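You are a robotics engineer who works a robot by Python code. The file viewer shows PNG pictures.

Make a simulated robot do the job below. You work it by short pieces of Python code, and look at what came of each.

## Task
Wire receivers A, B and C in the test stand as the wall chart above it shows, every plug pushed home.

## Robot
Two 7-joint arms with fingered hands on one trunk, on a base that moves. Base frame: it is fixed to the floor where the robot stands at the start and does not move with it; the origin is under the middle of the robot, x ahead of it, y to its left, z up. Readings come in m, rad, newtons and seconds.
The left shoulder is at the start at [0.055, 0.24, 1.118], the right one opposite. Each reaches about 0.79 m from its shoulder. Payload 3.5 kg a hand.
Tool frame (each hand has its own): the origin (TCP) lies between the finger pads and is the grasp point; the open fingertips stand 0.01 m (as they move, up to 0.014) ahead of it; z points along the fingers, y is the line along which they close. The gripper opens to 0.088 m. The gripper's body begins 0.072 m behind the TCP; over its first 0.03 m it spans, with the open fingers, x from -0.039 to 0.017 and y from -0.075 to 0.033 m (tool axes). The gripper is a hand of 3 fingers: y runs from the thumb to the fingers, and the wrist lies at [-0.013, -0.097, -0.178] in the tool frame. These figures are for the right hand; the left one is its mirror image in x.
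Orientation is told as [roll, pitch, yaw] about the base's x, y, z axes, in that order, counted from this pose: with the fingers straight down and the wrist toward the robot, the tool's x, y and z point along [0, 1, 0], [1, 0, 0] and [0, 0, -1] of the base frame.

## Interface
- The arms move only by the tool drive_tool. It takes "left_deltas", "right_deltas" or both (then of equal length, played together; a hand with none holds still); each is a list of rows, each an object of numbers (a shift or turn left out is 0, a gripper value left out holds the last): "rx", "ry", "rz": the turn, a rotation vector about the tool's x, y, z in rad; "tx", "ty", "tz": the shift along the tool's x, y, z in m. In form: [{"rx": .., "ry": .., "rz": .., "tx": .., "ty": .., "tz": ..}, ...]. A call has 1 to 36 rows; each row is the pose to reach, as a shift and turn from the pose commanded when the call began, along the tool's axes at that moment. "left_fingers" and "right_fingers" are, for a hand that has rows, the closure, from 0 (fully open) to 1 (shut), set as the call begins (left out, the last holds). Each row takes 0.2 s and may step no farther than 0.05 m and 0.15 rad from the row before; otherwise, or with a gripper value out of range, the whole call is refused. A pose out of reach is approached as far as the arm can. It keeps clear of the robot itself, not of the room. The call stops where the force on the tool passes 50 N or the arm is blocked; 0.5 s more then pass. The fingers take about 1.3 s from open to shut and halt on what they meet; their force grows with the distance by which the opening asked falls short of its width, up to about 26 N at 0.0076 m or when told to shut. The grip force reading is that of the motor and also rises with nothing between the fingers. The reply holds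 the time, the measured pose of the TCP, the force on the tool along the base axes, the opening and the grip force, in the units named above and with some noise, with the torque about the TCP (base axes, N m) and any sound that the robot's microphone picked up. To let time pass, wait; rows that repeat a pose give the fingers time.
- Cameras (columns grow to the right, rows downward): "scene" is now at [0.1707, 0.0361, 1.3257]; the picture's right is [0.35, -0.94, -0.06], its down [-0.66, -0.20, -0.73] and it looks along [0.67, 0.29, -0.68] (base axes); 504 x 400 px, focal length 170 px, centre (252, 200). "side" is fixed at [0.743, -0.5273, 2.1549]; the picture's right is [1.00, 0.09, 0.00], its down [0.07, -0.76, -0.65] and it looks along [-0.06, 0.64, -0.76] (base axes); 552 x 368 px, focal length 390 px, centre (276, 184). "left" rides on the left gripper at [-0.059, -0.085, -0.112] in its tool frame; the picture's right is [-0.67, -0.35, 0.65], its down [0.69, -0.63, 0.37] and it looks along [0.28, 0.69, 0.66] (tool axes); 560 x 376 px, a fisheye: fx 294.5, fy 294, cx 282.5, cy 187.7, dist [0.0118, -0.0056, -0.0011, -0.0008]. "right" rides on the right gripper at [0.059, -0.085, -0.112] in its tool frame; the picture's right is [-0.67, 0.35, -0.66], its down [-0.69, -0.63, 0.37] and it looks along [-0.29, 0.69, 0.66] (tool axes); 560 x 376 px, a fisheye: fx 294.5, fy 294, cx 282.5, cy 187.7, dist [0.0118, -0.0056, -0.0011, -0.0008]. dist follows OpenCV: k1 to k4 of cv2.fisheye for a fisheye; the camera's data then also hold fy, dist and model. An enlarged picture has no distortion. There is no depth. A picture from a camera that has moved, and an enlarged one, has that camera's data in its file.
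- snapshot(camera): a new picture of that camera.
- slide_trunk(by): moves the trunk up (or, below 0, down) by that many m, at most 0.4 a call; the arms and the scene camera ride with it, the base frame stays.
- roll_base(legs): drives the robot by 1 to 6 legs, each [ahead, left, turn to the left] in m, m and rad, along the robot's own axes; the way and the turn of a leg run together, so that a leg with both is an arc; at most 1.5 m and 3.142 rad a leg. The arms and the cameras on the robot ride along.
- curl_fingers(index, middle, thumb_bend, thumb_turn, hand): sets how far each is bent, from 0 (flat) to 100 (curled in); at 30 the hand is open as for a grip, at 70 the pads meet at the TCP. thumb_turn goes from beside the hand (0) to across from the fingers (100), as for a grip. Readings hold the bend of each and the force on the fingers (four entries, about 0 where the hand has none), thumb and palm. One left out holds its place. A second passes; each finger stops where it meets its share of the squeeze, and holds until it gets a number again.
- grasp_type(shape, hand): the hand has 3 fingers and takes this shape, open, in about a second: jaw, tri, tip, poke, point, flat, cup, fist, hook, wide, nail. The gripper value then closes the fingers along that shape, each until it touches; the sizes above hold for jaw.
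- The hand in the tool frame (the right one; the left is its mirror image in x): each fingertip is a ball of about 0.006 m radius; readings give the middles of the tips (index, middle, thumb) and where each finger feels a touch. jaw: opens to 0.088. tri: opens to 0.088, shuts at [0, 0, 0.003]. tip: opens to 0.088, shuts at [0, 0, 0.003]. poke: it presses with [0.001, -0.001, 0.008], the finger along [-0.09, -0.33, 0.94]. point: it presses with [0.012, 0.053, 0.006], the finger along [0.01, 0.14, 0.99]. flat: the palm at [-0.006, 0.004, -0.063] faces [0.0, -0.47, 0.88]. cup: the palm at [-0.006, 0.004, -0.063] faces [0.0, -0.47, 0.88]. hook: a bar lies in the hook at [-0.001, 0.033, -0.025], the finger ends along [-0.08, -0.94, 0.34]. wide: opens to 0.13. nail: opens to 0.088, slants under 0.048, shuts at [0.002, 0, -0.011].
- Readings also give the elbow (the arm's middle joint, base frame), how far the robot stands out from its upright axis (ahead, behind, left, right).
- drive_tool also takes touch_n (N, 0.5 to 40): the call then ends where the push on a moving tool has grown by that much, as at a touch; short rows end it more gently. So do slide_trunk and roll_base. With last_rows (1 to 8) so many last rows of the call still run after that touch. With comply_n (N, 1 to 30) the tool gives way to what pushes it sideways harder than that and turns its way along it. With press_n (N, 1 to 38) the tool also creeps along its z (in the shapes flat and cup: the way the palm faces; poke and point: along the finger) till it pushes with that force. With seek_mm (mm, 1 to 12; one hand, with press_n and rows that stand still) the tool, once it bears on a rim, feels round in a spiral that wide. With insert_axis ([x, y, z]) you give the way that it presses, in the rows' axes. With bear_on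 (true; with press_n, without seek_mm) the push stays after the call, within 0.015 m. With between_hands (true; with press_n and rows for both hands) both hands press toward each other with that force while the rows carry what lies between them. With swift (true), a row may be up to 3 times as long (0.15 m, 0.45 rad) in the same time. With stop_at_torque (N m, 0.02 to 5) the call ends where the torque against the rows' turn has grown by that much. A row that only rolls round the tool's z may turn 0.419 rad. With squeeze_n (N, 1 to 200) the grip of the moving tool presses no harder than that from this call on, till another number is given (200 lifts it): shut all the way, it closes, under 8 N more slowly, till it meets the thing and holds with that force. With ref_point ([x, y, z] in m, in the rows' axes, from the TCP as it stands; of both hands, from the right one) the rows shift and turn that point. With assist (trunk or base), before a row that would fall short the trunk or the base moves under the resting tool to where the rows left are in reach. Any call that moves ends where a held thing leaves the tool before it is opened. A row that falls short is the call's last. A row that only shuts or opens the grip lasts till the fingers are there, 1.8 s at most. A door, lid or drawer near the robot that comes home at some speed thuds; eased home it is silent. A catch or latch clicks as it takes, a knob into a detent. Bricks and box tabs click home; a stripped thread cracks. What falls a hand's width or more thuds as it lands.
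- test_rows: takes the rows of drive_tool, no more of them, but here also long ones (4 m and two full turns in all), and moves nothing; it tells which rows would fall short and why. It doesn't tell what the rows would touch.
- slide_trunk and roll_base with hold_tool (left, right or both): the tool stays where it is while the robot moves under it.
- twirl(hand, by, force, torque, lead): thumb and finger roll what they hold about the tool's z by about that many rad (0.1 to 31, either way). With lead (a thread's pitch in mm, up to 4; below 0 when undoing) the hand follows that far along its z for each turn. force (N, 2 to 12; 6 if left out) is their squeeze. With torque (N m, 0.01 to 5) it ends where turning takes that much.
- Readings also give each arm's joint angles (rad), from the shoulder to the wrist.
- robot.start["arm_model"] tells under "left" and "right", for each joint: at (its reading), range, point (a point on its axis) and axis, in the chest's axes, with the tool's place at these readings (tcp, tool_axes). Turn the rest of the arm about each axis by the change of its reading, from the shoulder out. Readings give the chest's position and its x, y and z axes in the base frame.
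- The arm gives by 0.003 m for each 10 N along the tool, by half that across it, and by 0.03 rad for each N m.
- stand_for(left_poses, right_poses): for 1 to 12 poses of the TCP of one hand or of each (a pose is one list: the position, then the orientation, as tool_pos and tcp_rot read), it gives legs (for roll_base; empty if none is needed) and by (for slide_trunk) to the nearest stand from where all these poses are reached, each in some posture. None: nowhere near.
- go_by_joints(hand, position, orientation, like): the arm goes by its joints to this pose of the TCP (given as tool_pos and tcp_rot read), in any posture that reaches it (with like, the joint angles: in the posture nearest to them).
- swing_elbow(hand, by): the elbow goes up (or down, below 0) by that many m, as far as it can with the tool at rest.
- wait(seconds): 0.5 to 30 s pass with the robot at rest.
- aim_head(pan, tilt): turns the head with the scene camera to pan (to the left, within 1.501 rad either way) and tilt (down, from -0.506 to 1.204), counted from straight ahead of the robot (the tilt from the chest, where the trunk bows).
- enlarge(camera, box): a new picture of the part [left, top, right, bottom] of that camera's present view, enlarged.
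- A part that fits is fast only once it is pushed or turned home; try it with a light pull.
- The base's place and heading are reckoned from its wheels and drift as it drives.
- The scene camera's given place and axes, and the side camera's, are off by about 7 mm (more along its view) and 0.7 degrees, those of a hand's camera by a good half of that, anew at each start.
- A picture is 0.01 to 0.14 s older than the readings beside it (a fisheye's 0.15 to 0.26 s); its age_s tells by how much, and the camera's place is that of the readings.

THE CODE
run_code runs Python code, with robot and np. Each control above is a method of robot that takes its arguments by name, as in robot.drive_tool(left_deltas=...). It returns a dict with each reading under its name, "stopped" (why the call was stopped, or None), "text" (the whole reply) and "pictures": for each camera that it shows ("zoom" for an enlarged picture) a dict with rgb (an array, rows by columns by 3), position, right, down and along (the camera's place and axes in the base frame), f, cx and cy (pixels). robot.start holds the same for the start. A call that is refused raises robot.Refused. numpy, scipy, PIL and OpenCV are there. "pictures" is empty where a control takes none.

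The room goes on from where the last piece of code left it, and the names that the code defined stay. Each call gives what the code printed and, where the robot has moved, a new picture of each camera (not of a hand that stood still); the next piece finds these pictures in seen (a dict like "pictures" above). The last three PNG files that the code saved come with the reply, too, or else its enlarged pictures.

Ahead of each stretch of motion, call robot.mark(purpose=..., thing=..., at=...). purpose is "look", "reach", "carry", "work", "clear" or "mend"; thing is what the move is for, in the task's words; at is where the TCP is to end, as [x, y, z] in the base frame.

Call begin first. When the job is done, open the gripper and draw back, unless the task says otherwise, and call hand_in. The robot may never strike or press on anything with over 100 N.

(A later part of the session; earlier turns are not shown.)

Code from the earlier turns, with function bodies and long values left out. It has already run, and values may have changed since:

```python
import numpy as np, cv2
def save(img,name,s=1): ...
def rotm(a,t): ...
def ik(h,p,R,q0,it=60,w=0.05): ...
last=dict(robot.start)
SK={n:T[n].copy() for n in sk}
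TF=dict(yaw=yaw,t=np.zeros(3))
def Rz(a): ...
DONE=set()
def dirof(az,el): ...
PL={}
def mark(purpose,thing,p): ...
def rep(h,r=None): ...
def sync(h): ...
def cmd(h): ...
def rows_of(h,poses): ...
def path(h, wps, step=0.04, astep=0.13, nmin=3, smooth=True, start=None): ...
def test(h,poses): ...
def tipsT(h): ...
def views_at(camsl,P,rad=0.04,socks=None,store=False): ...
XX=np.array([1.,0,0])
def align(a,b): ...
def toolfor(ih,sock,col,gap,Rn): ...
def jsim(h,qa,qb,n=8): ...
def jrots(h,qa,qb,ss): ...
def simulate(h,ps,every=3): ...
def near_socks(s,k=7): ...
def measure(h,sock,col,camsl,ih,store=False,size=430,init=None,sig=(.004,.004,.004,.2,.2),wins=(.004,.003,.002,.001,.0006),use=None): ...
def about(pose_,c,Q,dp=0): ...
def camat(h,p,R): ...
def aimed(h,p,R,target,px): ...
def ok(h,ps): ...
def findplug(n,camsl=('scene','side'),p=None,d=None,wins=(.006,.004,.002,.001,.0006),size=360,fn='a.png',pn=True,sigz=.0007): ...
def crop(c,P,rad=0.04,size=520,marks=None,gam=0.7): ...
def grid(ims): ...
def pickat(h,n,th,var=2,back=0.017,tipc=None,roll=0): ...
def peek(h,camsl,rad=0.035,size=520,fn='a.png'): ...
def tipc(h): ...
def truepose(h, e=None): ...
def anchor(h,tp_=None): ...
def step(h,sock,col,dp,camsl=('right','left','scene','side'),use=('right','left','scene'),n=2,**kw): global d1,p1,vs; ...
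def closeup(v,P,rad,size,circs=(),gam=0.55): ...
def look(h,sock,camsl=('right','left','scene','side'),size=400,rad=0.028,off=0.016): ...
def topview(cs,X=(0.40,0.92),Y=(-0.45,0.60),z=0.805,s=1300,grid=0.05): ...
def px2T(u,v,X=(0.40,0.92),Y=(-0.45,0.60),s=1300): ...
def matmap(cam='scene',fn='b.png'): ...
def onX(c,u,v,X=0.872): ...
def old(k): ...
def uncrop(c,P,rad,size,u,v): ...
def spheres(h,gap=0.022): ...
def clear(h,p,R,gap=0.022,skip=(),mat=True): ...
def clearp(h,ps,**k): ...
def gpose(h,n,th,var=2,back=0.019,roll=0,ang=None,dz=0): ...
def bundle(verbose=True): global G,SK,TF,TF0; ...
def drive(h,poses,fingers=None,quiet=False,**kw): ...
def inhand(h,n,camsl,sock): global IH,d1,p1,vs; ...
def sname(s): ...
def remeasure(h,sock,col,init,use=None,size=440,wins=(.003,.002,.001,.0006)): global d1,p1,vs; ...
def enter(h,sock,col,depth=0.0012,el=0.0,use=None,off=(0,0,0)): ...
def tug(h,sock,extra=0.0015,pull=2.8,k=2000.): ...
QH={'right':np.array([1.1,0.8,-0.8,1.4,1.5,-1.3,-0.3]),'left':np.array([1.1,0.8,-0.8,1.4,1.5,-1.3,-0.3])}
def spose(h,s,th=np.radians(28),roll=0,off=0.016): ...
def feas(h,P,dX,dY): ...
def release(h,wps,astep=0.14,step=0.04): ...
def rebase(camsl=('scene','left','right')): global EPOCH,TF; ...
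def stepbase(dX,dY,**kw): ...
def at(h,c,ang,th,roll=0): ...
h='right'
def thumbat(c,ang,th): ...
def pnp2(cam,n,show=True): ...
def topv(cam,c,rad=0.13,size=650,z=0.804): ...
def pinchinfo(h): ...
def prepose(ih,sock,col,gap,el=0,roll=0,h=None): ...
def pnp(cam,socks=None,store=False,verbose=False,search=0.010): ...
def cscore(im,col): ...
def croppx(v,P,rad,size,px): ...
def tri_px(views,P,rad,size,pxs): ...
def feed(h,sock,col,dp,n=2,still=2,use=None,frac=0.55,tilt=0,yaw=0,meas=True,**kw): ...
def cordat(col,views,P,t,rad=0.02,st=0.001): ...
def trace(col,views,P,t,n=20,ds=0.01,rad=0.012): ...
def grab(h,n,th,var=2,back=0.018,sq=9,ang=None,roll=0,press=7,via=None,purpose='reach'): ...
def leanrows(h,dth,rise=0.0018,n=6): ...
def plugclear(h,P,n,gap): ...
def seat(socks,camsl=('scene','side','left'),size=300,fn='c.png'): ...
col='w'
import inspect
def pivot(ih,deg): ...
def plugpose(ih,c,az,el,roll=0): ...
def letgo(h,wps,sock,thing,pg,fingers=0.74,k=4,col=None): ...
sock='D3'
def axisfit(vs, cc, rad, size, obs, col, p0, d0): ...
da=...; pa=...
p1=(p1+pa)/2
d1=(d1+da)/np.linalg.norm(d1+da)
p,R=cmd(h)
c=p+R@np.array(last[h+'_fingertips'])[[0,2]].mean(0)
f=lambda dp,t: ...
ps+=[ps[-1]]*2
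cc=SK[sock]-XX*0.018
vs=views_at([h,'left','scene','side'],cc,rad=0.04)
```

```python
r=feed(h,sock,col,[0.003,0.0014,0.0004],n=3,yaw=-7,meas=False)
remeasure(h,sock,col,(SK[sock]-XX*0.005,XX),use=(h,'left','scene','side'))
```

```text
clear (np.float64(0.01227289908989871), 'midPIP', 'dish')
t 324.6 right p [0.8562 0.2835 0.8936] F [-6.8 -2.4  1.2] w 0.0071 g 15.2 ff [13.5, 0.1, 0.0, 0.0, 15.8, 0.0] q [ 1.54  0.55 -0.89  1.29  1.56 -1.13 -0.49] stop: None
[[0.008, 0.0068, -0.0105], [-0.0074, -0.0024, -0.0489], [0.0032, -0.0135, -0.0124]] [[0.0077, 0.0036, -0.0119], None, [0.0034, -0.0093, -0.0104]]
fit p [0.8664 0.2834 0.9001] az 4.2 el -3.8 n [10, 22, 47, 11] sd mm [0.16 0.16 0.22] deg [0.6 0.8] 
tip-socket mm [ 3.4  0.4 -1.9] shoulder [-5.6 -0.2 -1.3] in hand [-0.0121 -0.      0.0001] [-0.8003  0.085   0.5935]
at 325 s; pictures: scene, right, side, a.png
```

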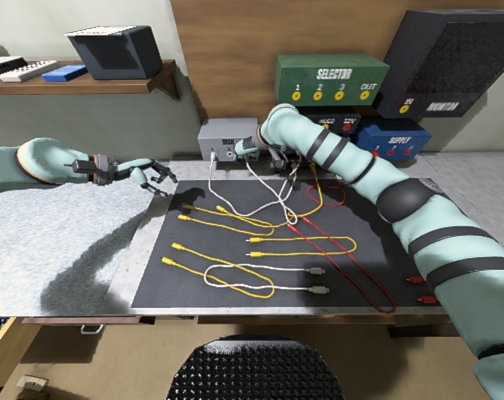

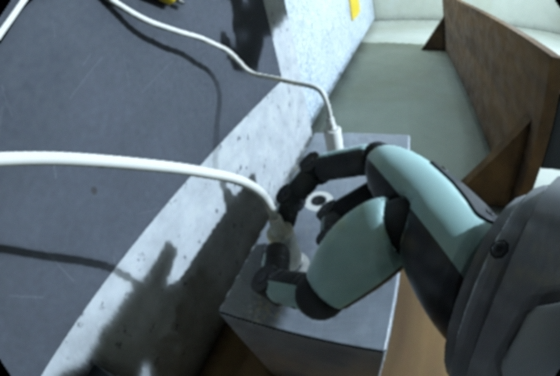

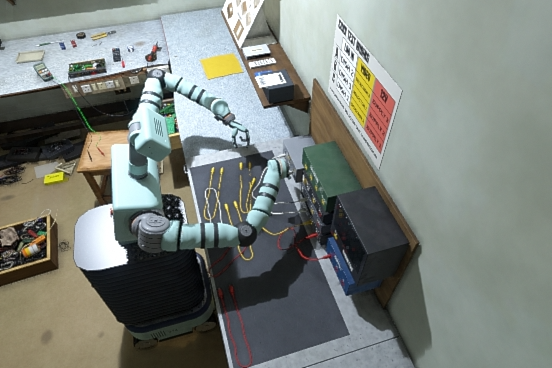

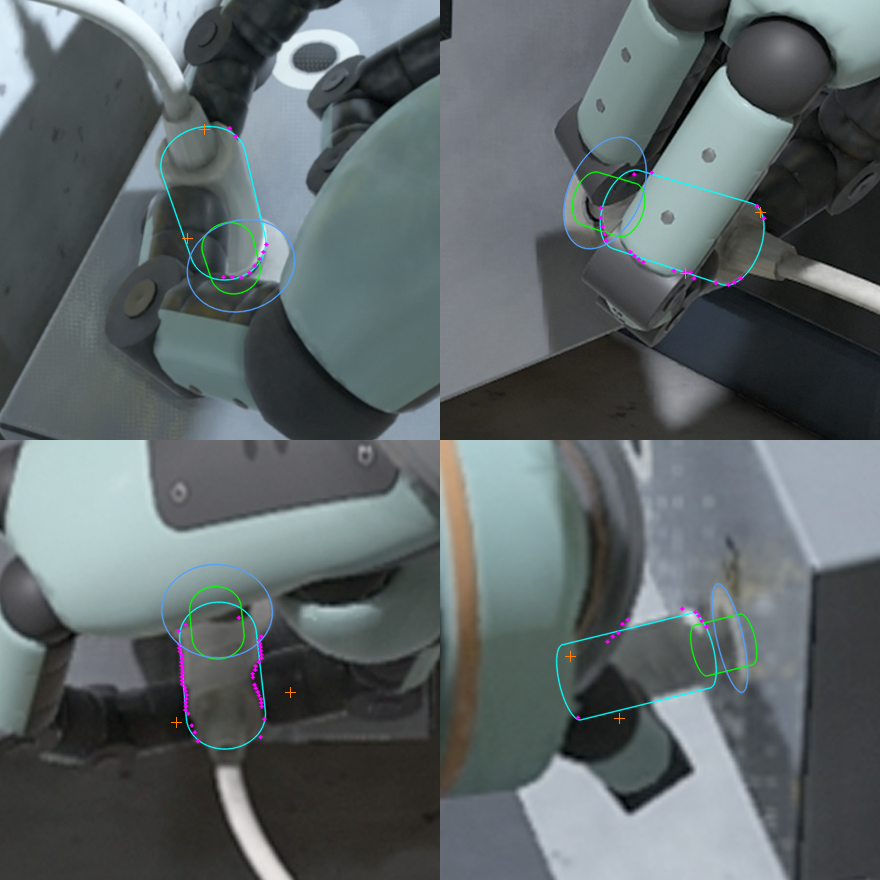

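```python
r=feed(h,sock,col,[0.005,0.0008,0.0],n=3,meas=False)
remeasure(h,sock,col,(SK[sock]-XX*0.003,XX),use=(h,'left','scene','side'))
```

```text
clear (np.float64(0.007272899089898817), 'midPIP', 'dish')
t 325.8 right p [0.8602 0.2852 0.893 ] F [-10.1   1.9  -1. ] w 0.0083 g 15.2 ff [15.8, 0.0, 0.0, 0.0, 13.9, 0.0] q [ 1.54  0.54 -0.89  1.26  1.57 -1.13 -0.51] stop: None
[[0.0029, 0.009, -0.0098], [-0.0074, -0.0024, -0.0489], [0.0055, -0.0117, -0.0125]] [[0.0013, 0.0049, -0.0071], None, [0.0048, -0.0074, -0.0097]]
fit p [0.8677 0.2843 0.9026] az -5.5 el -2.4 n [7, 29, 47, 14] sd mm [0.15 0.13 0.26] deg [0.5 0.8] 
tip-socket mm [ 4.6 -0.2  0.8] shoulder [-4.3  0.7  1.2] in hand [-0.0115 -0.0009 -0.004 ] [-0.8155 -0.088   0.5721]
at 326 s; pictures: scene, right, side, a.png
```

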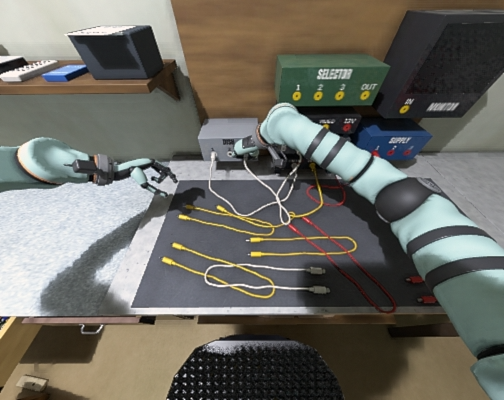

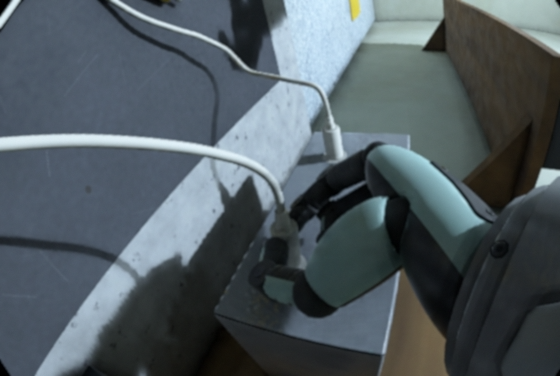

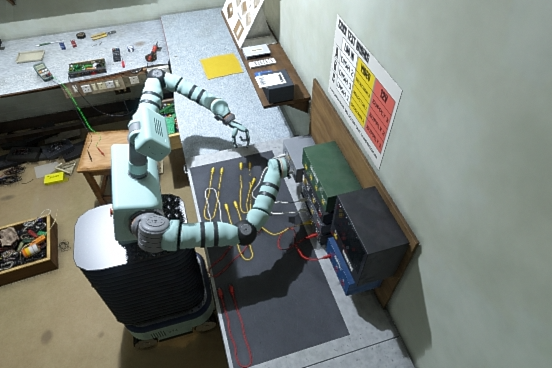

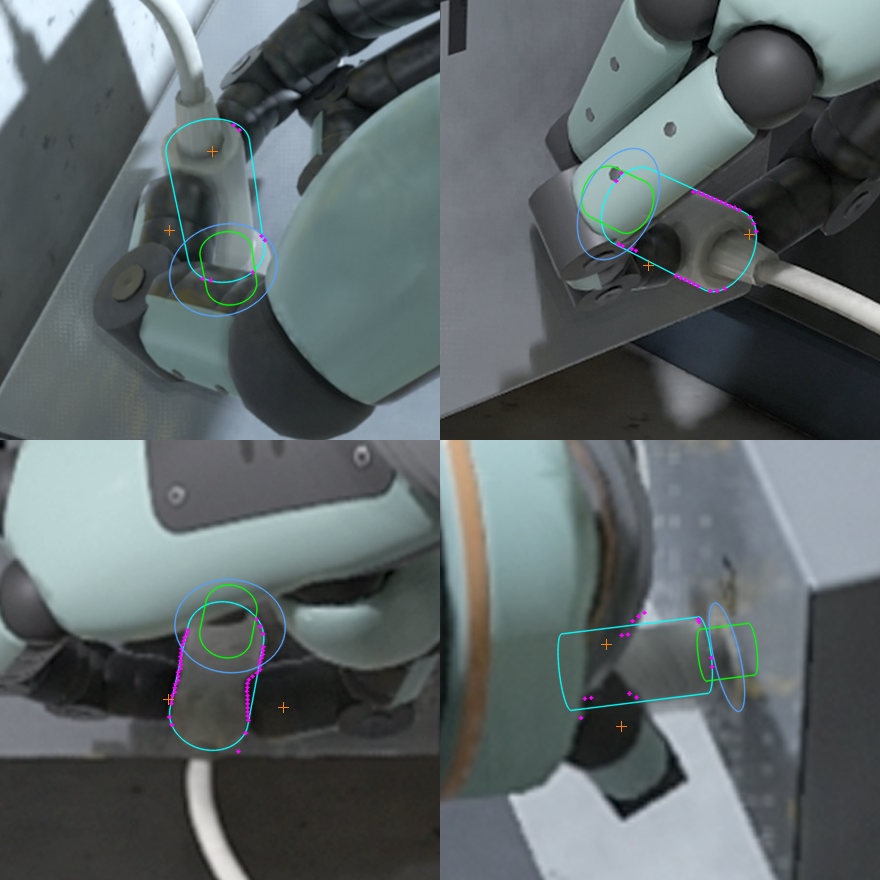

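```python
r=feed(h,sock,col,[0.007,-0.0009,-0.0006],n=4,yaw=4,fingers=1.0,squeeze_n=22,meas=False)
remeasure(h,sock,col,(SK[sock]-XX*0.0005,XX),use=(h,'left','scene','side'))
```

```text
clear (np.float64(0.0001484836775312373), 'thDIP', 'dish')
t 327.1 right p [0.8647 0.2861 0.8952] F [-17.3   2.2  -3.3] w 0.009 g 21.6 ff [20.6, 0.0, 0.1, 0.0, 22.0, 0.0] q [ 1.54  0.52 -0.87  1.19  1.64 -1.14 -0.65] stop: None
[[0.0023, 0.009, -0.0102], [-0.0074, -0.0024, -0.0489], [0.0074, -0.0111, -0.0128]] [[0.0014, 0.005, -0.0092], None, [0.006, -0.0067, -0.0106]]
fit p [0.8683 0.2846 0.9016] az -7.1 el -3.6 n [30, 28, 52, 11] sd mm [0.15 0.13 0.15] deg [0.5 0.5] 
tip-socket mm [ 5.2 -0.1 -0.3] shoulder [-3.7  1.   0.3] in hand [-0.0064 -0.0018 -0.0035] [-0.7895 -0.1841  0.5854]
at 327 s; pictures: scene, right, side, a.png
```

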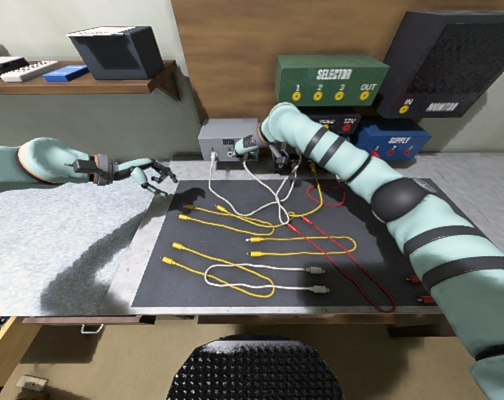

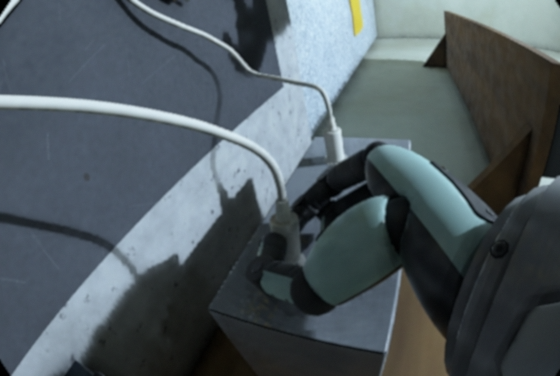

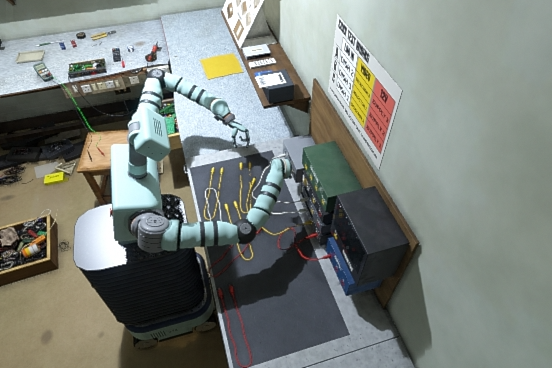

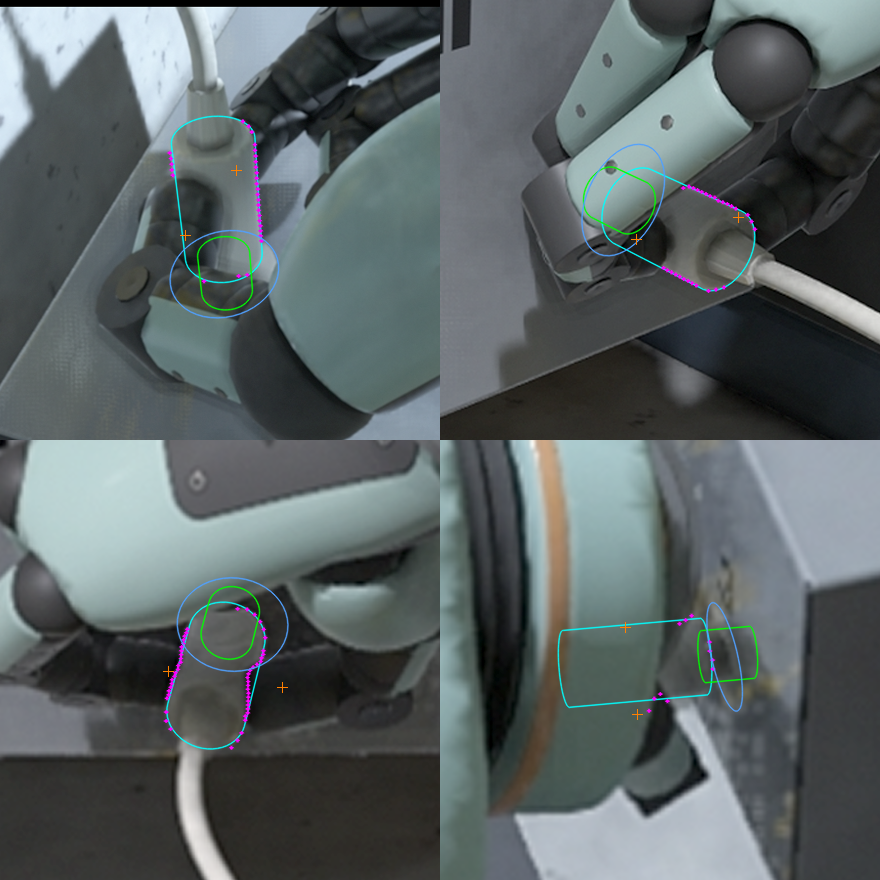

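```python
mark('mend','white lead plug in DISH 3',cmd(h)[0]-XX*0.014)
r=feed(h,sock,col,[-0.0078,-0.0014,-0.0008],n=3,yaw=2,meas=False)
remeasure(h,sock,col,(SK[sock]-XX*0.0037,dirof(-0.03,-0.02)),use=(h,'left','scene','side'));print(tipsT(h)-SK[sock])
```

```text
clear (np.float64(0.0070535225022698225), 'thDIP', 'dish')
t 328.3 right p [0.8623 0.2861 0.8917] F [-3.6  1.  -0.2] w 0.0074 g 22.0 ff [19.1, 0.1, 0.0, 0.0, 19.3, 0.1] q [ 1.53  0.53 -0.86  1.21  1.67 -1.15 -0.68] stop: None
[[0.0029, 0.009, -0.0102], [-0.0074, -0.0024, -0.0489], [0.006, -0.0104, -0.0136]] [[0.0011, 0.0062, -0.0091], None, [0.0053, -0.0069, -0.0118]]
fit p [0.8668 0.2839 0.901 ] az -2.0 el -3.1 n [10, 28, 46, 5] sd mm [0.18 0.13 0.21] deg [0.5 0.7] 
tip-socket mm [ 3.7 -0.  -0.8] shoulder [-5.2  0.3 -0.4] in hand [-0.0086 -0.0025 -0.0055] [-0.8061 -0.1218  0.5791]
[[-0.0184  0.0107 -0.0026]
 [-0.0295 -0.0016  0.0355]
 [-0.0211 -0.009  -0.0014]]
at 328 s; pictures: scene, right, side, a.png
```

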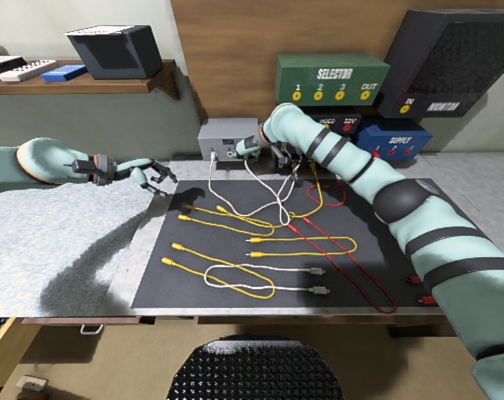

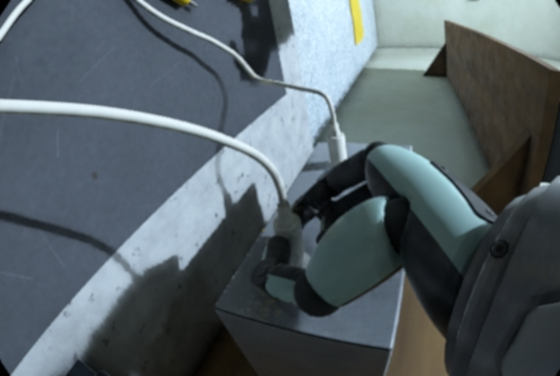

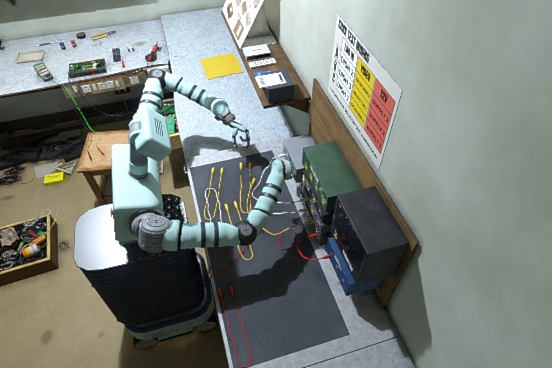

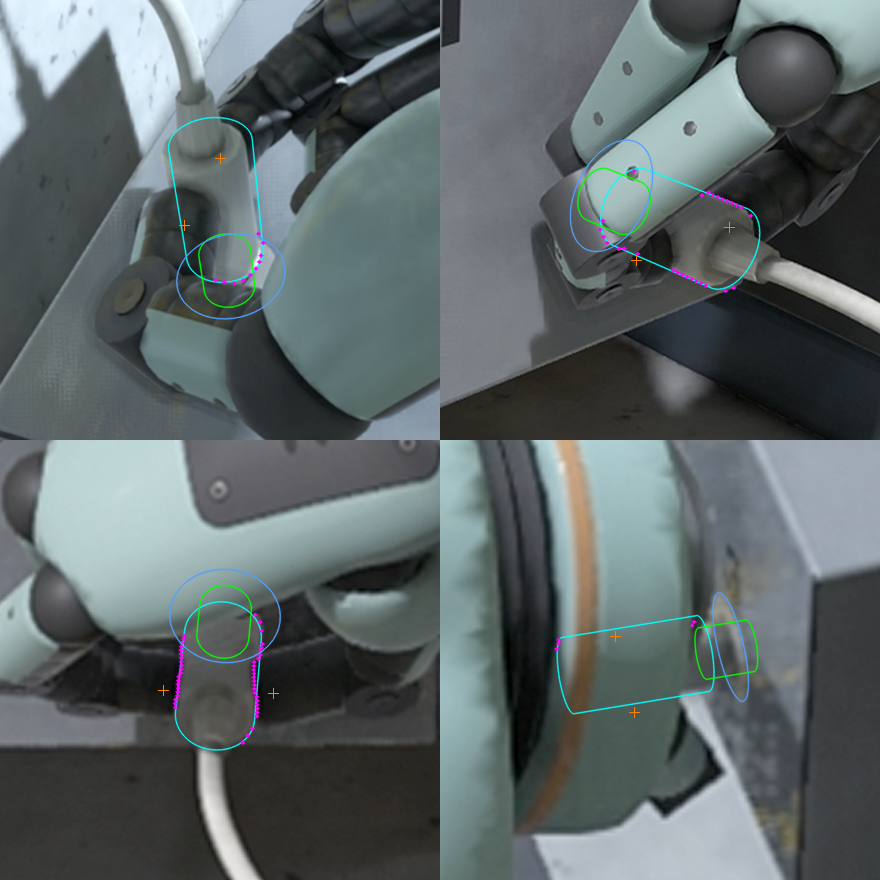

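```python
mark('work','white lead plug into DISH 3',cmd(h)[0]+XX*0.006)
r=feed(h,sock,col,[0.011,-0.002,-0.0018],n=4,still=1,yaw=0,tilt=2,fingers=1.0,squeeze_n=26,meas=False)
remeasure(h,sock,col,(SK[sock]-XX*0.001,XX),use=(h,'left','scene','side'));print(tipsT(h)-SK[sock])
```

```text
clear (np.float64(-0.003869865358417872), 'thDIP', 'dish')
t 329.6 right p [0.868  0.2843 0.8909] F [-14.7   1.3  -2.4] w 0.0079 g 26.2 ff [24.5, 0.1, 0.1, 0.1, 23.1, 0.0] q [ 1.52  0.52 -0.85  1.19  1.65 -1.12 -0.74] stop: None
  >> heard: snap
[[0.0029, 0.009, -0.0102], [-0.0074, -0.0024, -0.0489], [0.0073, -0.0092, -0.0136]] [[0.0023, 0.006, -0.0097], None, [0.0062, -0.0057, -0.0136]]
fit p [0.8719 0.284  0.8997] az -2.8 el -3.8 n [16, 29, 42, 5] sd mm [0.23 0.14 0.18] deg [0.5 0.6] 
tip-socket mm [ 8.9 -0.1 -2.3] shoulder [-0.1  0.3 -1.7] in hand [-0.0082 -0.0007 -0.005 ] [-0.7724 -0.1448  0.6184]
[[-0.0131  0.0088 -0.0038]
 [-0.0256 -0.0038  0.0339]
 [-0.0169 -0.0098 -0.0034]]
at 330 s; pictures: scene, right, side, a.png
```

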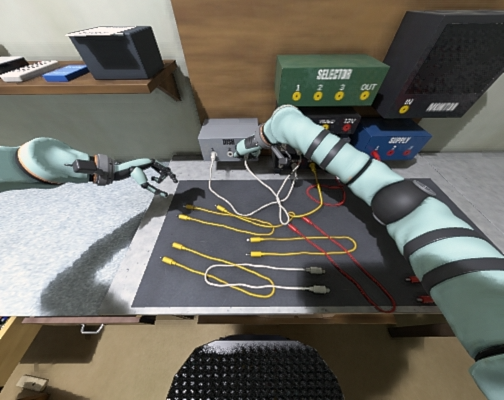

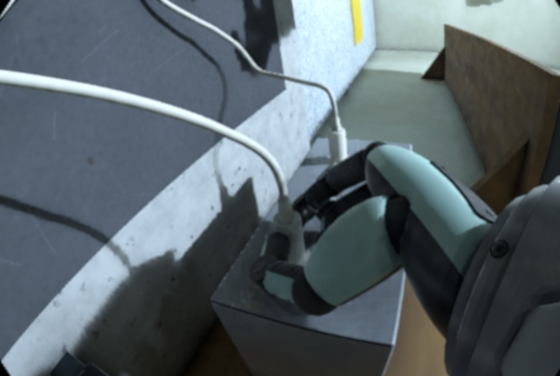

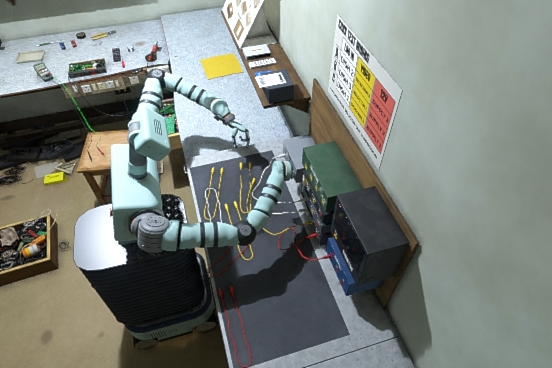

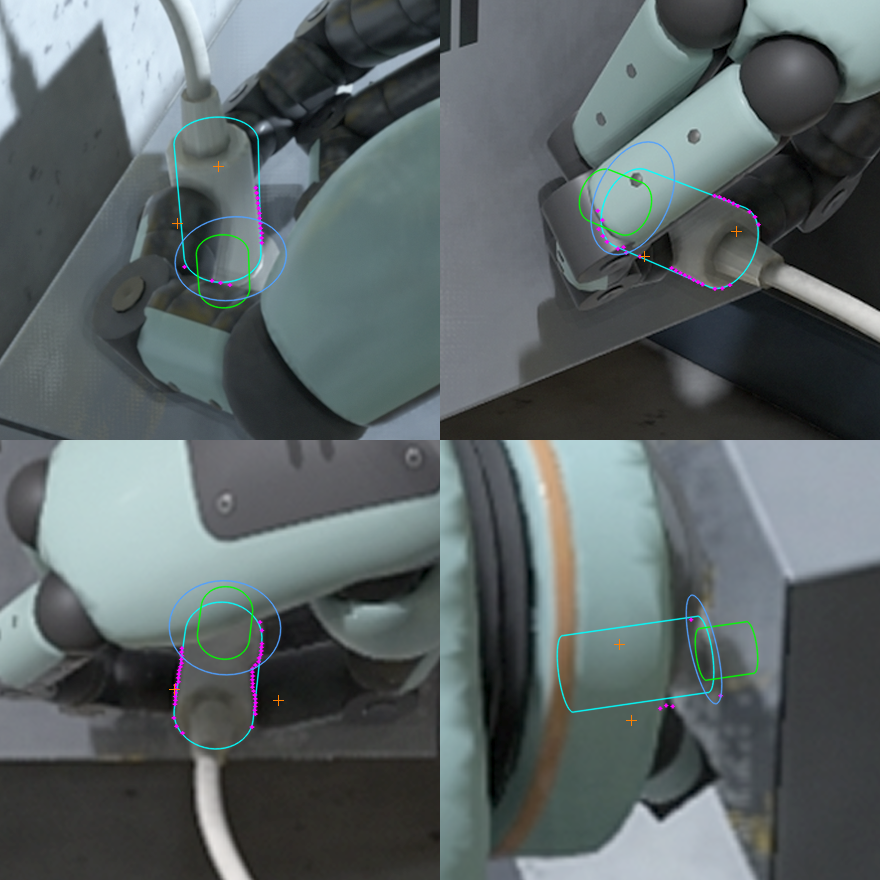

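```python
def tug2(h,side=(0,0),pull=2.8,k=1750.):
    p,R=cmd(h);F=-(Rz(TF['yaw']).T@np.array(last[h+'_contact_force']))[0];b=(F+pull)/k
    r=drive(h,[(p+np.array([-b,side[0],side[1]])*s,R) for s in (0.4,0.8,1,1,1)]);return Rz(TF['yaw']).T@np.array(last[h+'_contact_force'])
print(tug2(h,(0.0005,0.0012)))
remeasure(h,sock,col,(SK[sock],XX),size=330,use=('left','scene','side'))
m=matmap('scene')
```

```text
t 330.6 right p [0.8662 0.2836 0.8899] F [ 3.6  3.6 -2.7] w 0.006 g 26.0 ff [22.6, 0.0, 0.1, 0.0, 21.6, 0.0] q [ 1.52  0.54 -0.85  1.24  1.63 -1.12 -0.69] stop: None
[ 3.6142  3.555  -2.7   ]
fit p [0.8717 0.2834 0.9036] az -1.8 el 4.4 n [31, 37, 13] sd mm [0.14 0.18 0.25] deg [0.6 0.8] 
tip-socket mm [ 8.6 -0.5  2.9] shoulder [-0.3 -0.2  2.2] in hand [-0.0123 -0.0008 -0.0082] [-0.8576 -0.121   0.5   ]
at 331 s; pictures: scene, side, a.png, b.png
```

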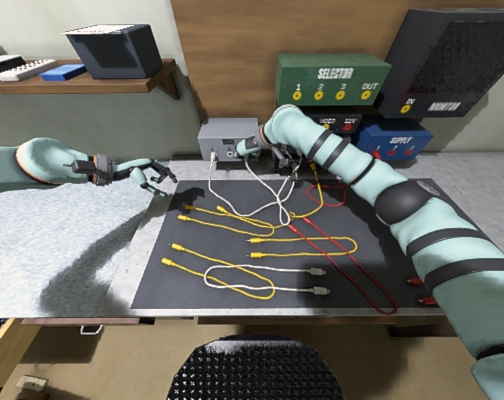

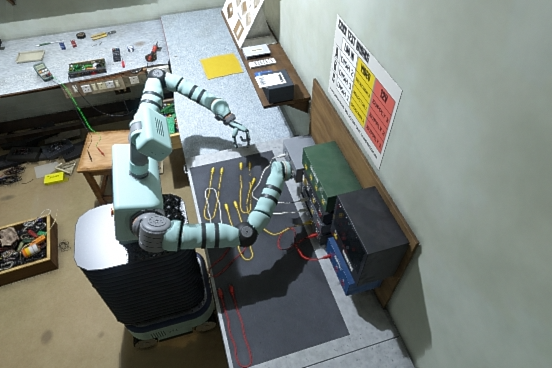

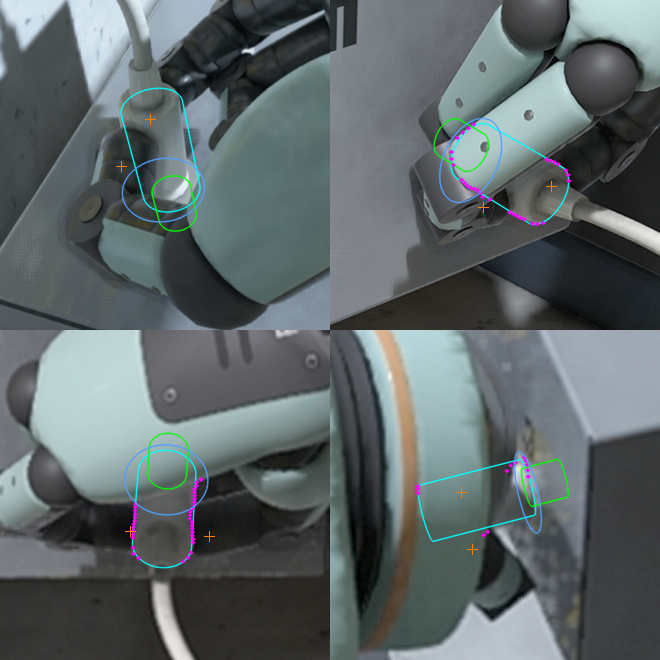

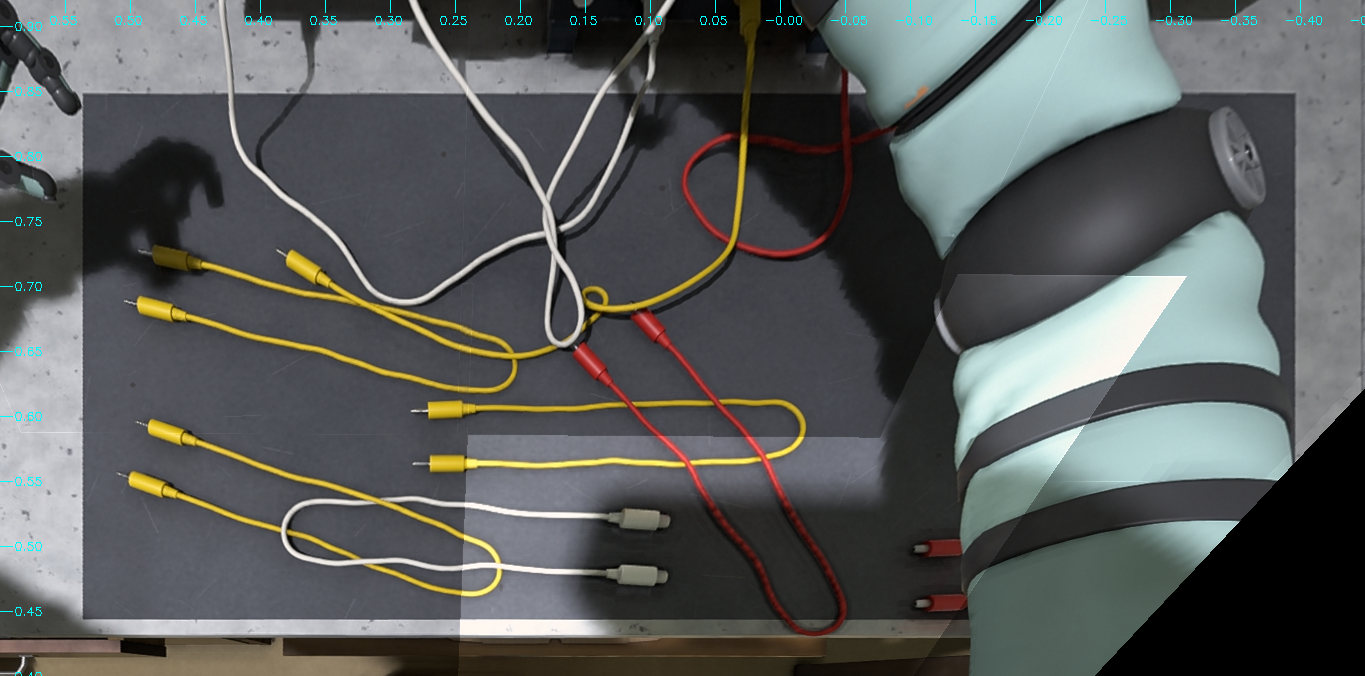

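```python
DONE.add('D3')
for n in ['r1a','r1b']: findplug(n,('scene',),p=[{'r1a':0.650,'r1b':0.676}[n],{'r1a':0.154,'r1b':0.108}[n]],d=dirof(np.radians(43),0),fn=None)
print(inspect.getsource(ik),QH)
stands=[(0,0),(0,-0.1),(0,-0.205)]
for hh in ('right','left'):
    print(hh)
    for n in ['r1a','r1b','y2a','y2b','w1a','w1b','y1a','y1b','r2a','r2b','y4a','y3a','y3b']:
        ths=(35,) if n[0]=='w' else (2,44)
        print('  %4s'%n,np.round(PL[n][0][:2],3),'%4d'%np.degrees(np.arctan2(PL[n][1][1],PL[n][1][0])),' | '.join(' '.join(feas(hh,gpose(hh,n,np.radians(t)),*s) for t in ths) for s in stands))
    for s_ in ['BP','P2','BV','AL','D2','AV','AP','P3','S1','S2','S3','SO','MI']:
        print('  %4s'%s_,' | '.join(feas(hh,spose(hh,s_,np.radians(26)),*s) for s in stands))
```

```text
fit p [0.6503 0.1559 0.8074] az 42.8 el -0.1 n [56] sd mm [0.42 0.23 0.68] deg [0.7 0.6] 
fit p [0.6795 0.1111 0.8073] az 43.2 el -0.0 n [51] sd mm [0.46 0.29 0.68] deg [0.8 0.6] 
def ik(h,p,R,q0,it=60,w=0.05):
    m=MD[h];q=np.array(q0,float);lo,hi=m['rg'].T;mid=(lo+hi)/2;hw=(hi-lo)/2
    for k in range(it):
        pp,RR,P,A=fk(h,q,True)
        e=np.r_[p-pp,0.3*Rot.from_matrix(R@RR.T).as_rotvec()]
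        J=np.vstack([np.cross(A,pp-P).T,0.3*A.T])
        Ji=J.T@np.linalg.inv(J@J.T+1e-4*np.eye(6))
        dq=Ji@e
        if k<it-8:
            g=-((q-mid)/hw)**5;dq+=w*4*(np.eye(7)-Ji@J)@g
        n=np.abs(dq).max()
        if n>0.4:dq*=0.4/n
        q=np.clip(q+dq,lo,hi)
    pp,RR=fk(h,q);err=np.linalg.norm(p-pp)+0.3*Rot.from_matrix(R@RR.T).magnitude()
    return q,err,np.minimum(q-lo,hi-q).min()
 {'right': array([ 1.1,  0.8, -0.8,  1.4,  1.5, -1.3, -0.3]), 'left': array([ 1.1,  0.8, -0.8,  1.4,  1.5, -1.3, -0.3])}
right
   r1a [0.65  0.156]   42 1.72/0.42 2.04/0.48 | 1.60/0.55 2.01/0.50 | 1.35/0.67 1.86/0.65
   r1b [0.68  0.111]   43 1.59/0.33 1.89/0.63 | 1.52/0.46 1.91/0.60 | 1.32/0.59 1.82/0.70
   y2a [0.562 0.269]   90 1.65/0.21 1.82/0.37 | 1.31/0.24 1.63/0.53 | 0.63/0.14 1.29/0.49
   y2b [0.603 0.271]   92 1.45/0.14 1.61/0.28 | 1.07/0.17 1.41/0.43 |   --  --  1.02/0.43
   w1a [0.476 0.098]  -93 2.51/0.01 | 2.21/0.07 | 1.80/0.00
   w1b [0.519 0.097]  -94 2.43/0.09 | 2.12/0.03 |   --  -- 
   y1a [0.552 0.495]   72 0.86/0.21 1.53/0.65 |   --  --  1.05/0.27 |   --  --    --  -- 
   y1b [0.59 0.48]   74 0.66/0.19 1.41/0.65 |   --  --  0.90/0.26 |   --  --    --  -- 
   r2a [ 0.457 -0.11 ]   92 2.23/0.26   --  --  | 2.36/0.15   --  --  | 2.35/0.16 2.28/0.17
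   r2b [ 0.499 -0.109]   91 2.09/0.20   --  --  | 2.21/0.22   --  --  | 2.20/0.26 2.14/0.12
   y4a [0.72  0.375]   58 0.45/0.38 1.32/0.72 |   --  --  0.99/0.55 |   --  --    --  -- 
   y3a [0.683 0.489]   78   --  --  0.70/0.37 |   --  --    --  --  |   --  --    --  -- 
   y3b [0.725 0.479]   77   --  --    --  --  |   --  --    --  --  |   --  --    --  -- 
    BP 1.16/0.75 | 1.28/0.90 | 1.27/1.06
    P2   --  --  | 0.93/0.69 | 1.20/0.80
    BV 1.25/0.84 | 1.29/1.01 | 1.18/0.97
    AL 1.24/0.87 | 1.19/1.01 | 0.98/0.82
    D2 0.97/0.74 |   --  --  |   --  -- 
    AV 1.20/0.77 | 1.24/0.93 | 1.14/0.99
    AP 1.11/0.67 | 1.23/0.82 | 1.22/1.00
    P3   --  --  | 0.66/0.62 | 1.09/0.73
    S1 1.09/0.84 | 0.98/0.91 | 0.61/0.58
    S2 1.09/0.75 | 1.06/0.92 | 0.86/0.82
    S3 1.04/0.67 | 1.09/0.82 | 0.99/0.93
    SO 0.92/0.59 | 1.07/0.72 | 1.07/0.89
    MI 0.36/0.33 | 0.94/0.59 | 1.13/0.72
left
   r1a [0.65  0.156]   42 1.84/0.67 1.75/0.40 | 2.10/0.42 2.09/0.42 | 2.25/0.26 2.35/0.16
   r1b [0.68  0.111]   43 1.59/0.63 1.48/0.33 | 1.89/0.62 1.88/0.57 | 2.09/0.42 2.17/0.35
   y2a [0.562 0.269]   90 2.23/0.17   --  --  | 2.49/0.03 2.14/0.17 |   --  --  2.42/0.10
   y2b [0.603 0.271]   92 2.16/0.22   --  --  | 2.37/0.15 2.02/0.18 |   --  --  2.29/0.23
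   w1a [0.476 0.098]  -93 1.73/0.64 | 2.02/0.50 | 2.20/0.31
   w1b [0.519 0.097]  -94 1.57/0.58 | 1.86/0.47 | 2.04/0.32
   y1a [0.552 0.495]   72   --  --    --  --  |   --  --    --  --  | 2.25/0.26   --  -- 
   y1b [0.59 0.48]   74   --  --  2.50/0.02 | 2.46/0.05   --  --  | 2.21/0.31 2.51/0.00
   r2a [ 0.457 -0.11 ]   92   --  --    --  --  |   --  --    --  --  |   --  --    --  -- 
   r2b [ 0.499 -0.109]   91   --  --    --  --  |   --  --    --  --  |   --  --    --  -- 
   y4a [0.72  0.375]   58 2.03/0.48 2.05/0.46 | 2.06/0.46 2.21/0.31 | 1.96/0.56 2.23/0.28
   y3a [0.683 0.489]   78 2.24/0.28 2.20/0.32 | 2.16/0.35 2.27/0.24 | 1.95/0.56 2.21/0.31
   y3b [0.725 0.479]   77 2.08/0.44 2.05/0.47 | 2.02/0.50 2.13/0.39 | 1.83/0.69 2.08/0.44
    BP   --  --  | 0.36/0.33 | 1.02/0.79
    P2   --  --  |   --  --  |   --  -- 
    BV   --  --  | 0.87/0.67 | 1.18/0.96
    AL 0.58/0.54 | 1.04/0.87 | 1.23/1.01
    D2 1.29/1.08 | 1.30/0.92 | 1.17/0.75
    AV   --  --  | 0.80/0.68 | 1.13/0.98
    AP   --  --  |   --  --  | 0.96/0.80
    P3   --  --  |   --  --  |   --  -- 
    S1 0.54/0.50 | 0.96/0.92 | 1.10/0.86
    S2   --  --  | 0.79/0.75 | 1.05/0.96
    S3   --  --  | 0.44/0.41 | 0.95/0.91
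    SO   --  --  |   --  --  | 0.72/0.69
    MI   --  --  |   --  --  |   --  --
at 331 s; pictures: 10326_zoom.png, 10327_zoom.png, 10328_zoom.png
```

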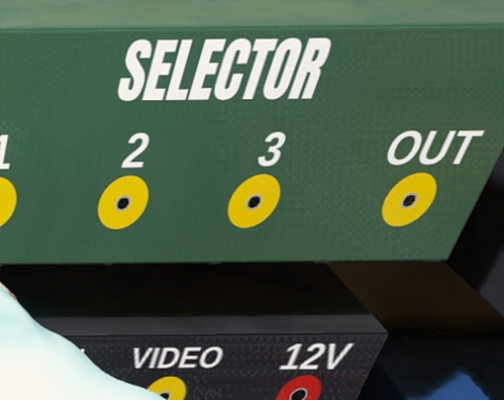

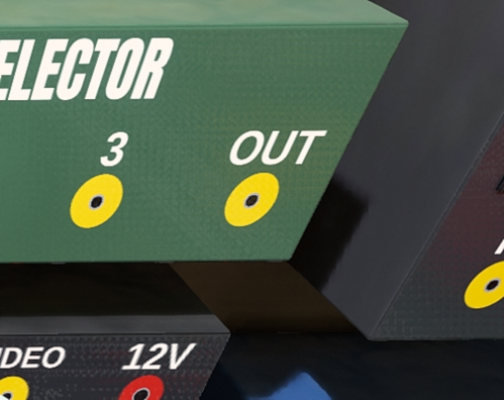

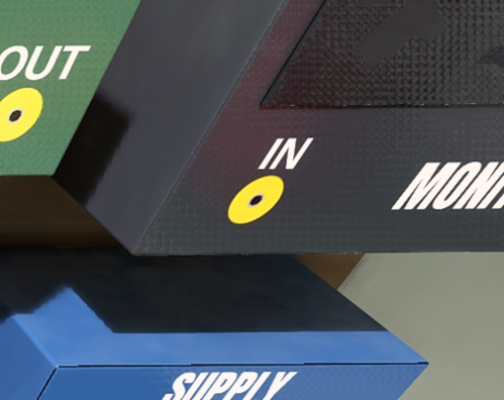

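```python
save(np.hstack([topv('scene',[0.52,0.30],0.12,750),topv('side',[0.52,0.30],0.12,750)]),'a.png')
save(np.hstack([topv('scene',[0.67,0.20],0.12,750),topv('left',[0.67,0.20],0.12,750)]),'b.png')
for dY in(-0.04,-0.06,-0.08,-0.1):
    print(dY,'P2',feas('right',spose('right','P2',np.radians(26)),0,dY),'P3',feas('right',spose('right','P3',np.radians(26)),0,dY),'y1b',[feas('right',gpose('right','y1b',np.radians(t)),0,dY) for t in(2,12,22)],'AL',feas('left',spose('left','AL',np.radians(26)),0,dY))
```

```text
-0.04 P2 0.62/0.59 P3   --  --  y1b ['  --  -- ', '0.60/0.13', '0.90/0.28'] AL 0.83/0.69
-0.06 P2 0.75/0.68 P3   --  --  y1b ['  --  -- ', '  --  -- ', '0.74/0.19'] AL 0.91/0.76
-0.08 P2 0.85/0.68 P3 0.49/0.45 y1b ['  --  -- ', '  --  -- ', '0.51/0.07'] AL 0.98/0.82
-0.1 P2 0.93/0.69 P3 0.66/0.62 y1b ['  --  -- ', '  --  -- ', '  --  -- '] AL 1.04/0.87
at 331 s; pictures: a.png, b.png
```

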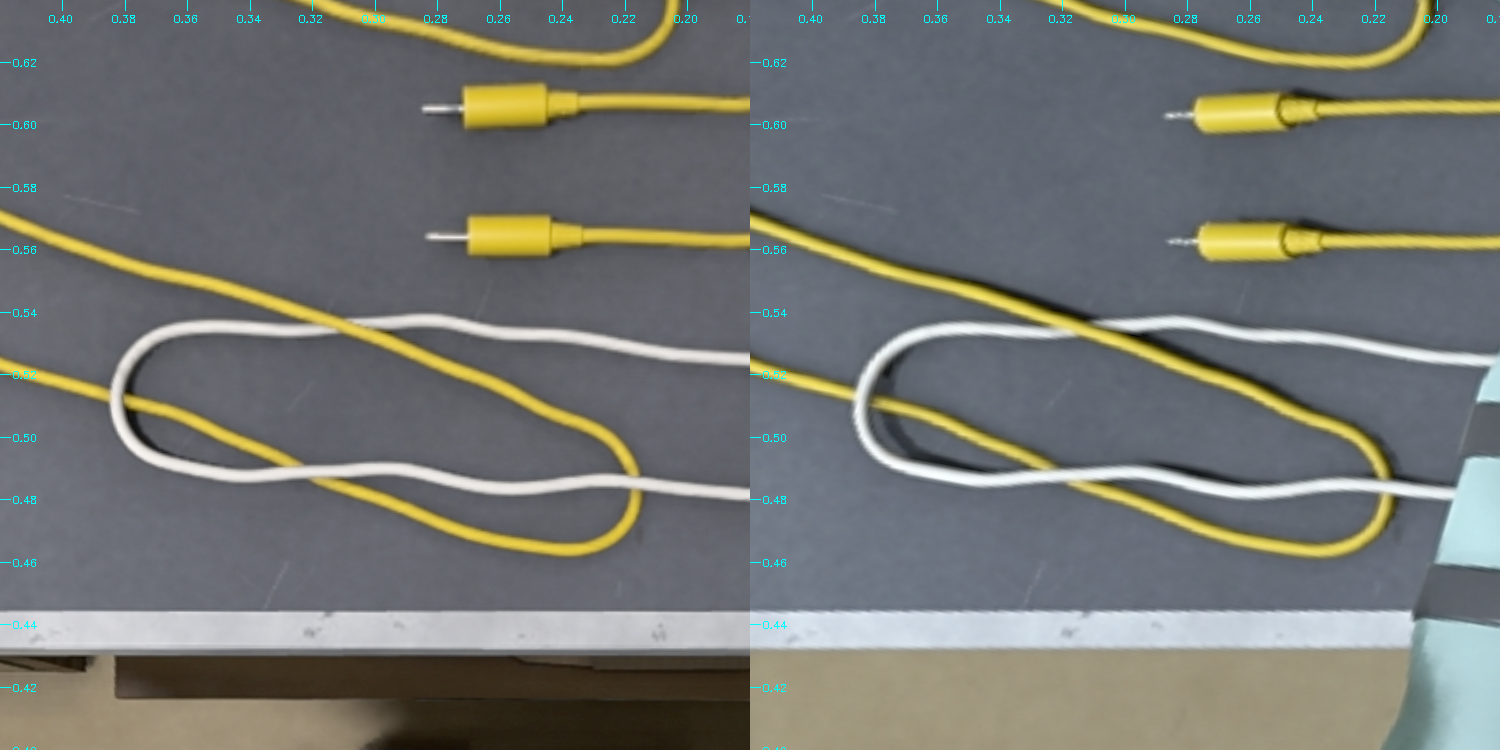

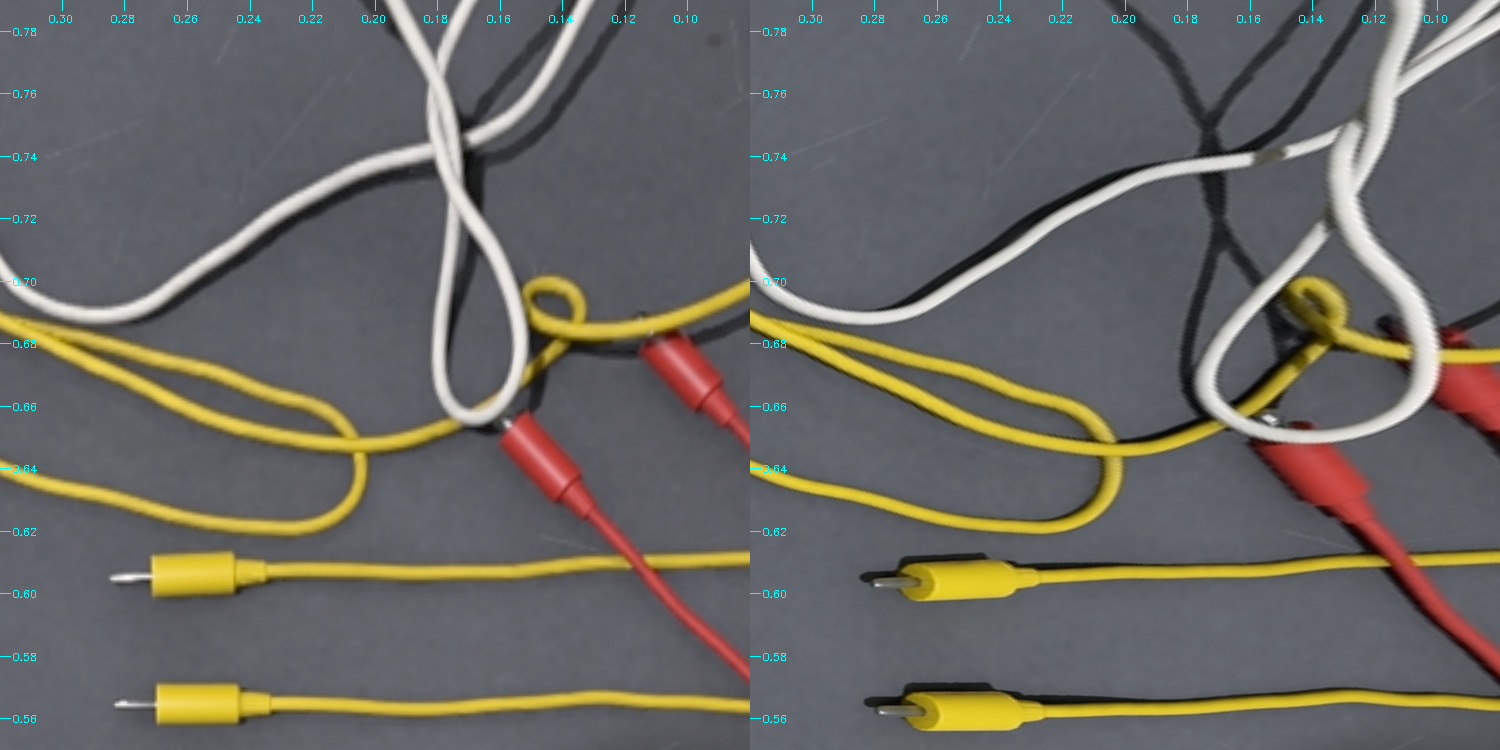

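```python
TH=np.radians(2)
pg,Rg=gpose(h,'r1b',TH,2,0.0185)
via=(np.array([0.64,0.18,0.93]),Rg)
ps=release(h,[at(h,[0.75,0.25,0.96],np.radians(10),np.radians(22)),via]);clearp(h,ps[2:],gap=0.02,skip=('D3',));assert ok(h,ps)
mark('clear','white lead plug in DISH 3',ps[3][0])
drive(h,ps[:4],fingers=0.76,squeeze_n=200)
mark('reach','red lead plug',pg)
ps2=path(h,[at(h,[0.75,0.25,0.96],np.radians(10),np.radians(22)),via],astep=0.14);assert ok(h,ps2)
drive(h,ps2)
stepbase(0,-0.10);rep(h);rep('left')
m=matmap('scene')
```

```text
clearance 13.8 mm thDIP-dish row 0/10
t 333.6 right p [0.8302 0.276  0.9285] F [-0.2 -0.6 -0.4] w 0.0216 g 0.0 ff [0.0, 0.0, 0.0, 0.0, 0.0, 0.0] q [ 1.55  0.63 -0.85  1.4   1.71 -1.23 -0.54] stop: None
t 336.5 right p [0.6404 0.1781 0.9303] F [ 0.3 -0.3  0. ] w 0.0216 g 0.1 ff [0.1, 0.0, 0.1, 0.1, 0.1, 0.0] q [ 1.54  0.92 -0.9   1.71  2.72 -1.88 -0.57] stop: None
base None 338.2
TF [0.4095 0.0026 0.0038] -> [0.4132 0.0036 0.0043] [7, 7, 0] 1.0235181953544787
base in table frame [0.1789 0.1553 0.    ] -0.01116900901179163
t 338.2 right p [0.6399 0.0784 0.9301] F [-0.3  0.6  0.2] w 0.0216 g 0.1 ff [0.1, 0.0, 0.0, 0.0, 0.0, 0.0] q [ 1.54  0.92 -0.91  1.71  2.72 -1.88 -0.57] stop: None
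t 338.2 left p [0.6927 0.3756 0.9302] F [ 0.   0.3 -0.9] w 0.0344 g 0.0 ff [0.1, 0.0, 0.0, 0.1, 0.0, 0.0] q [ 2.13  1.7  -2.07  2.02 -0.68  0.46  3.03] stop: None
at 338 s; pictures: scene, right, left, side, b.png
```

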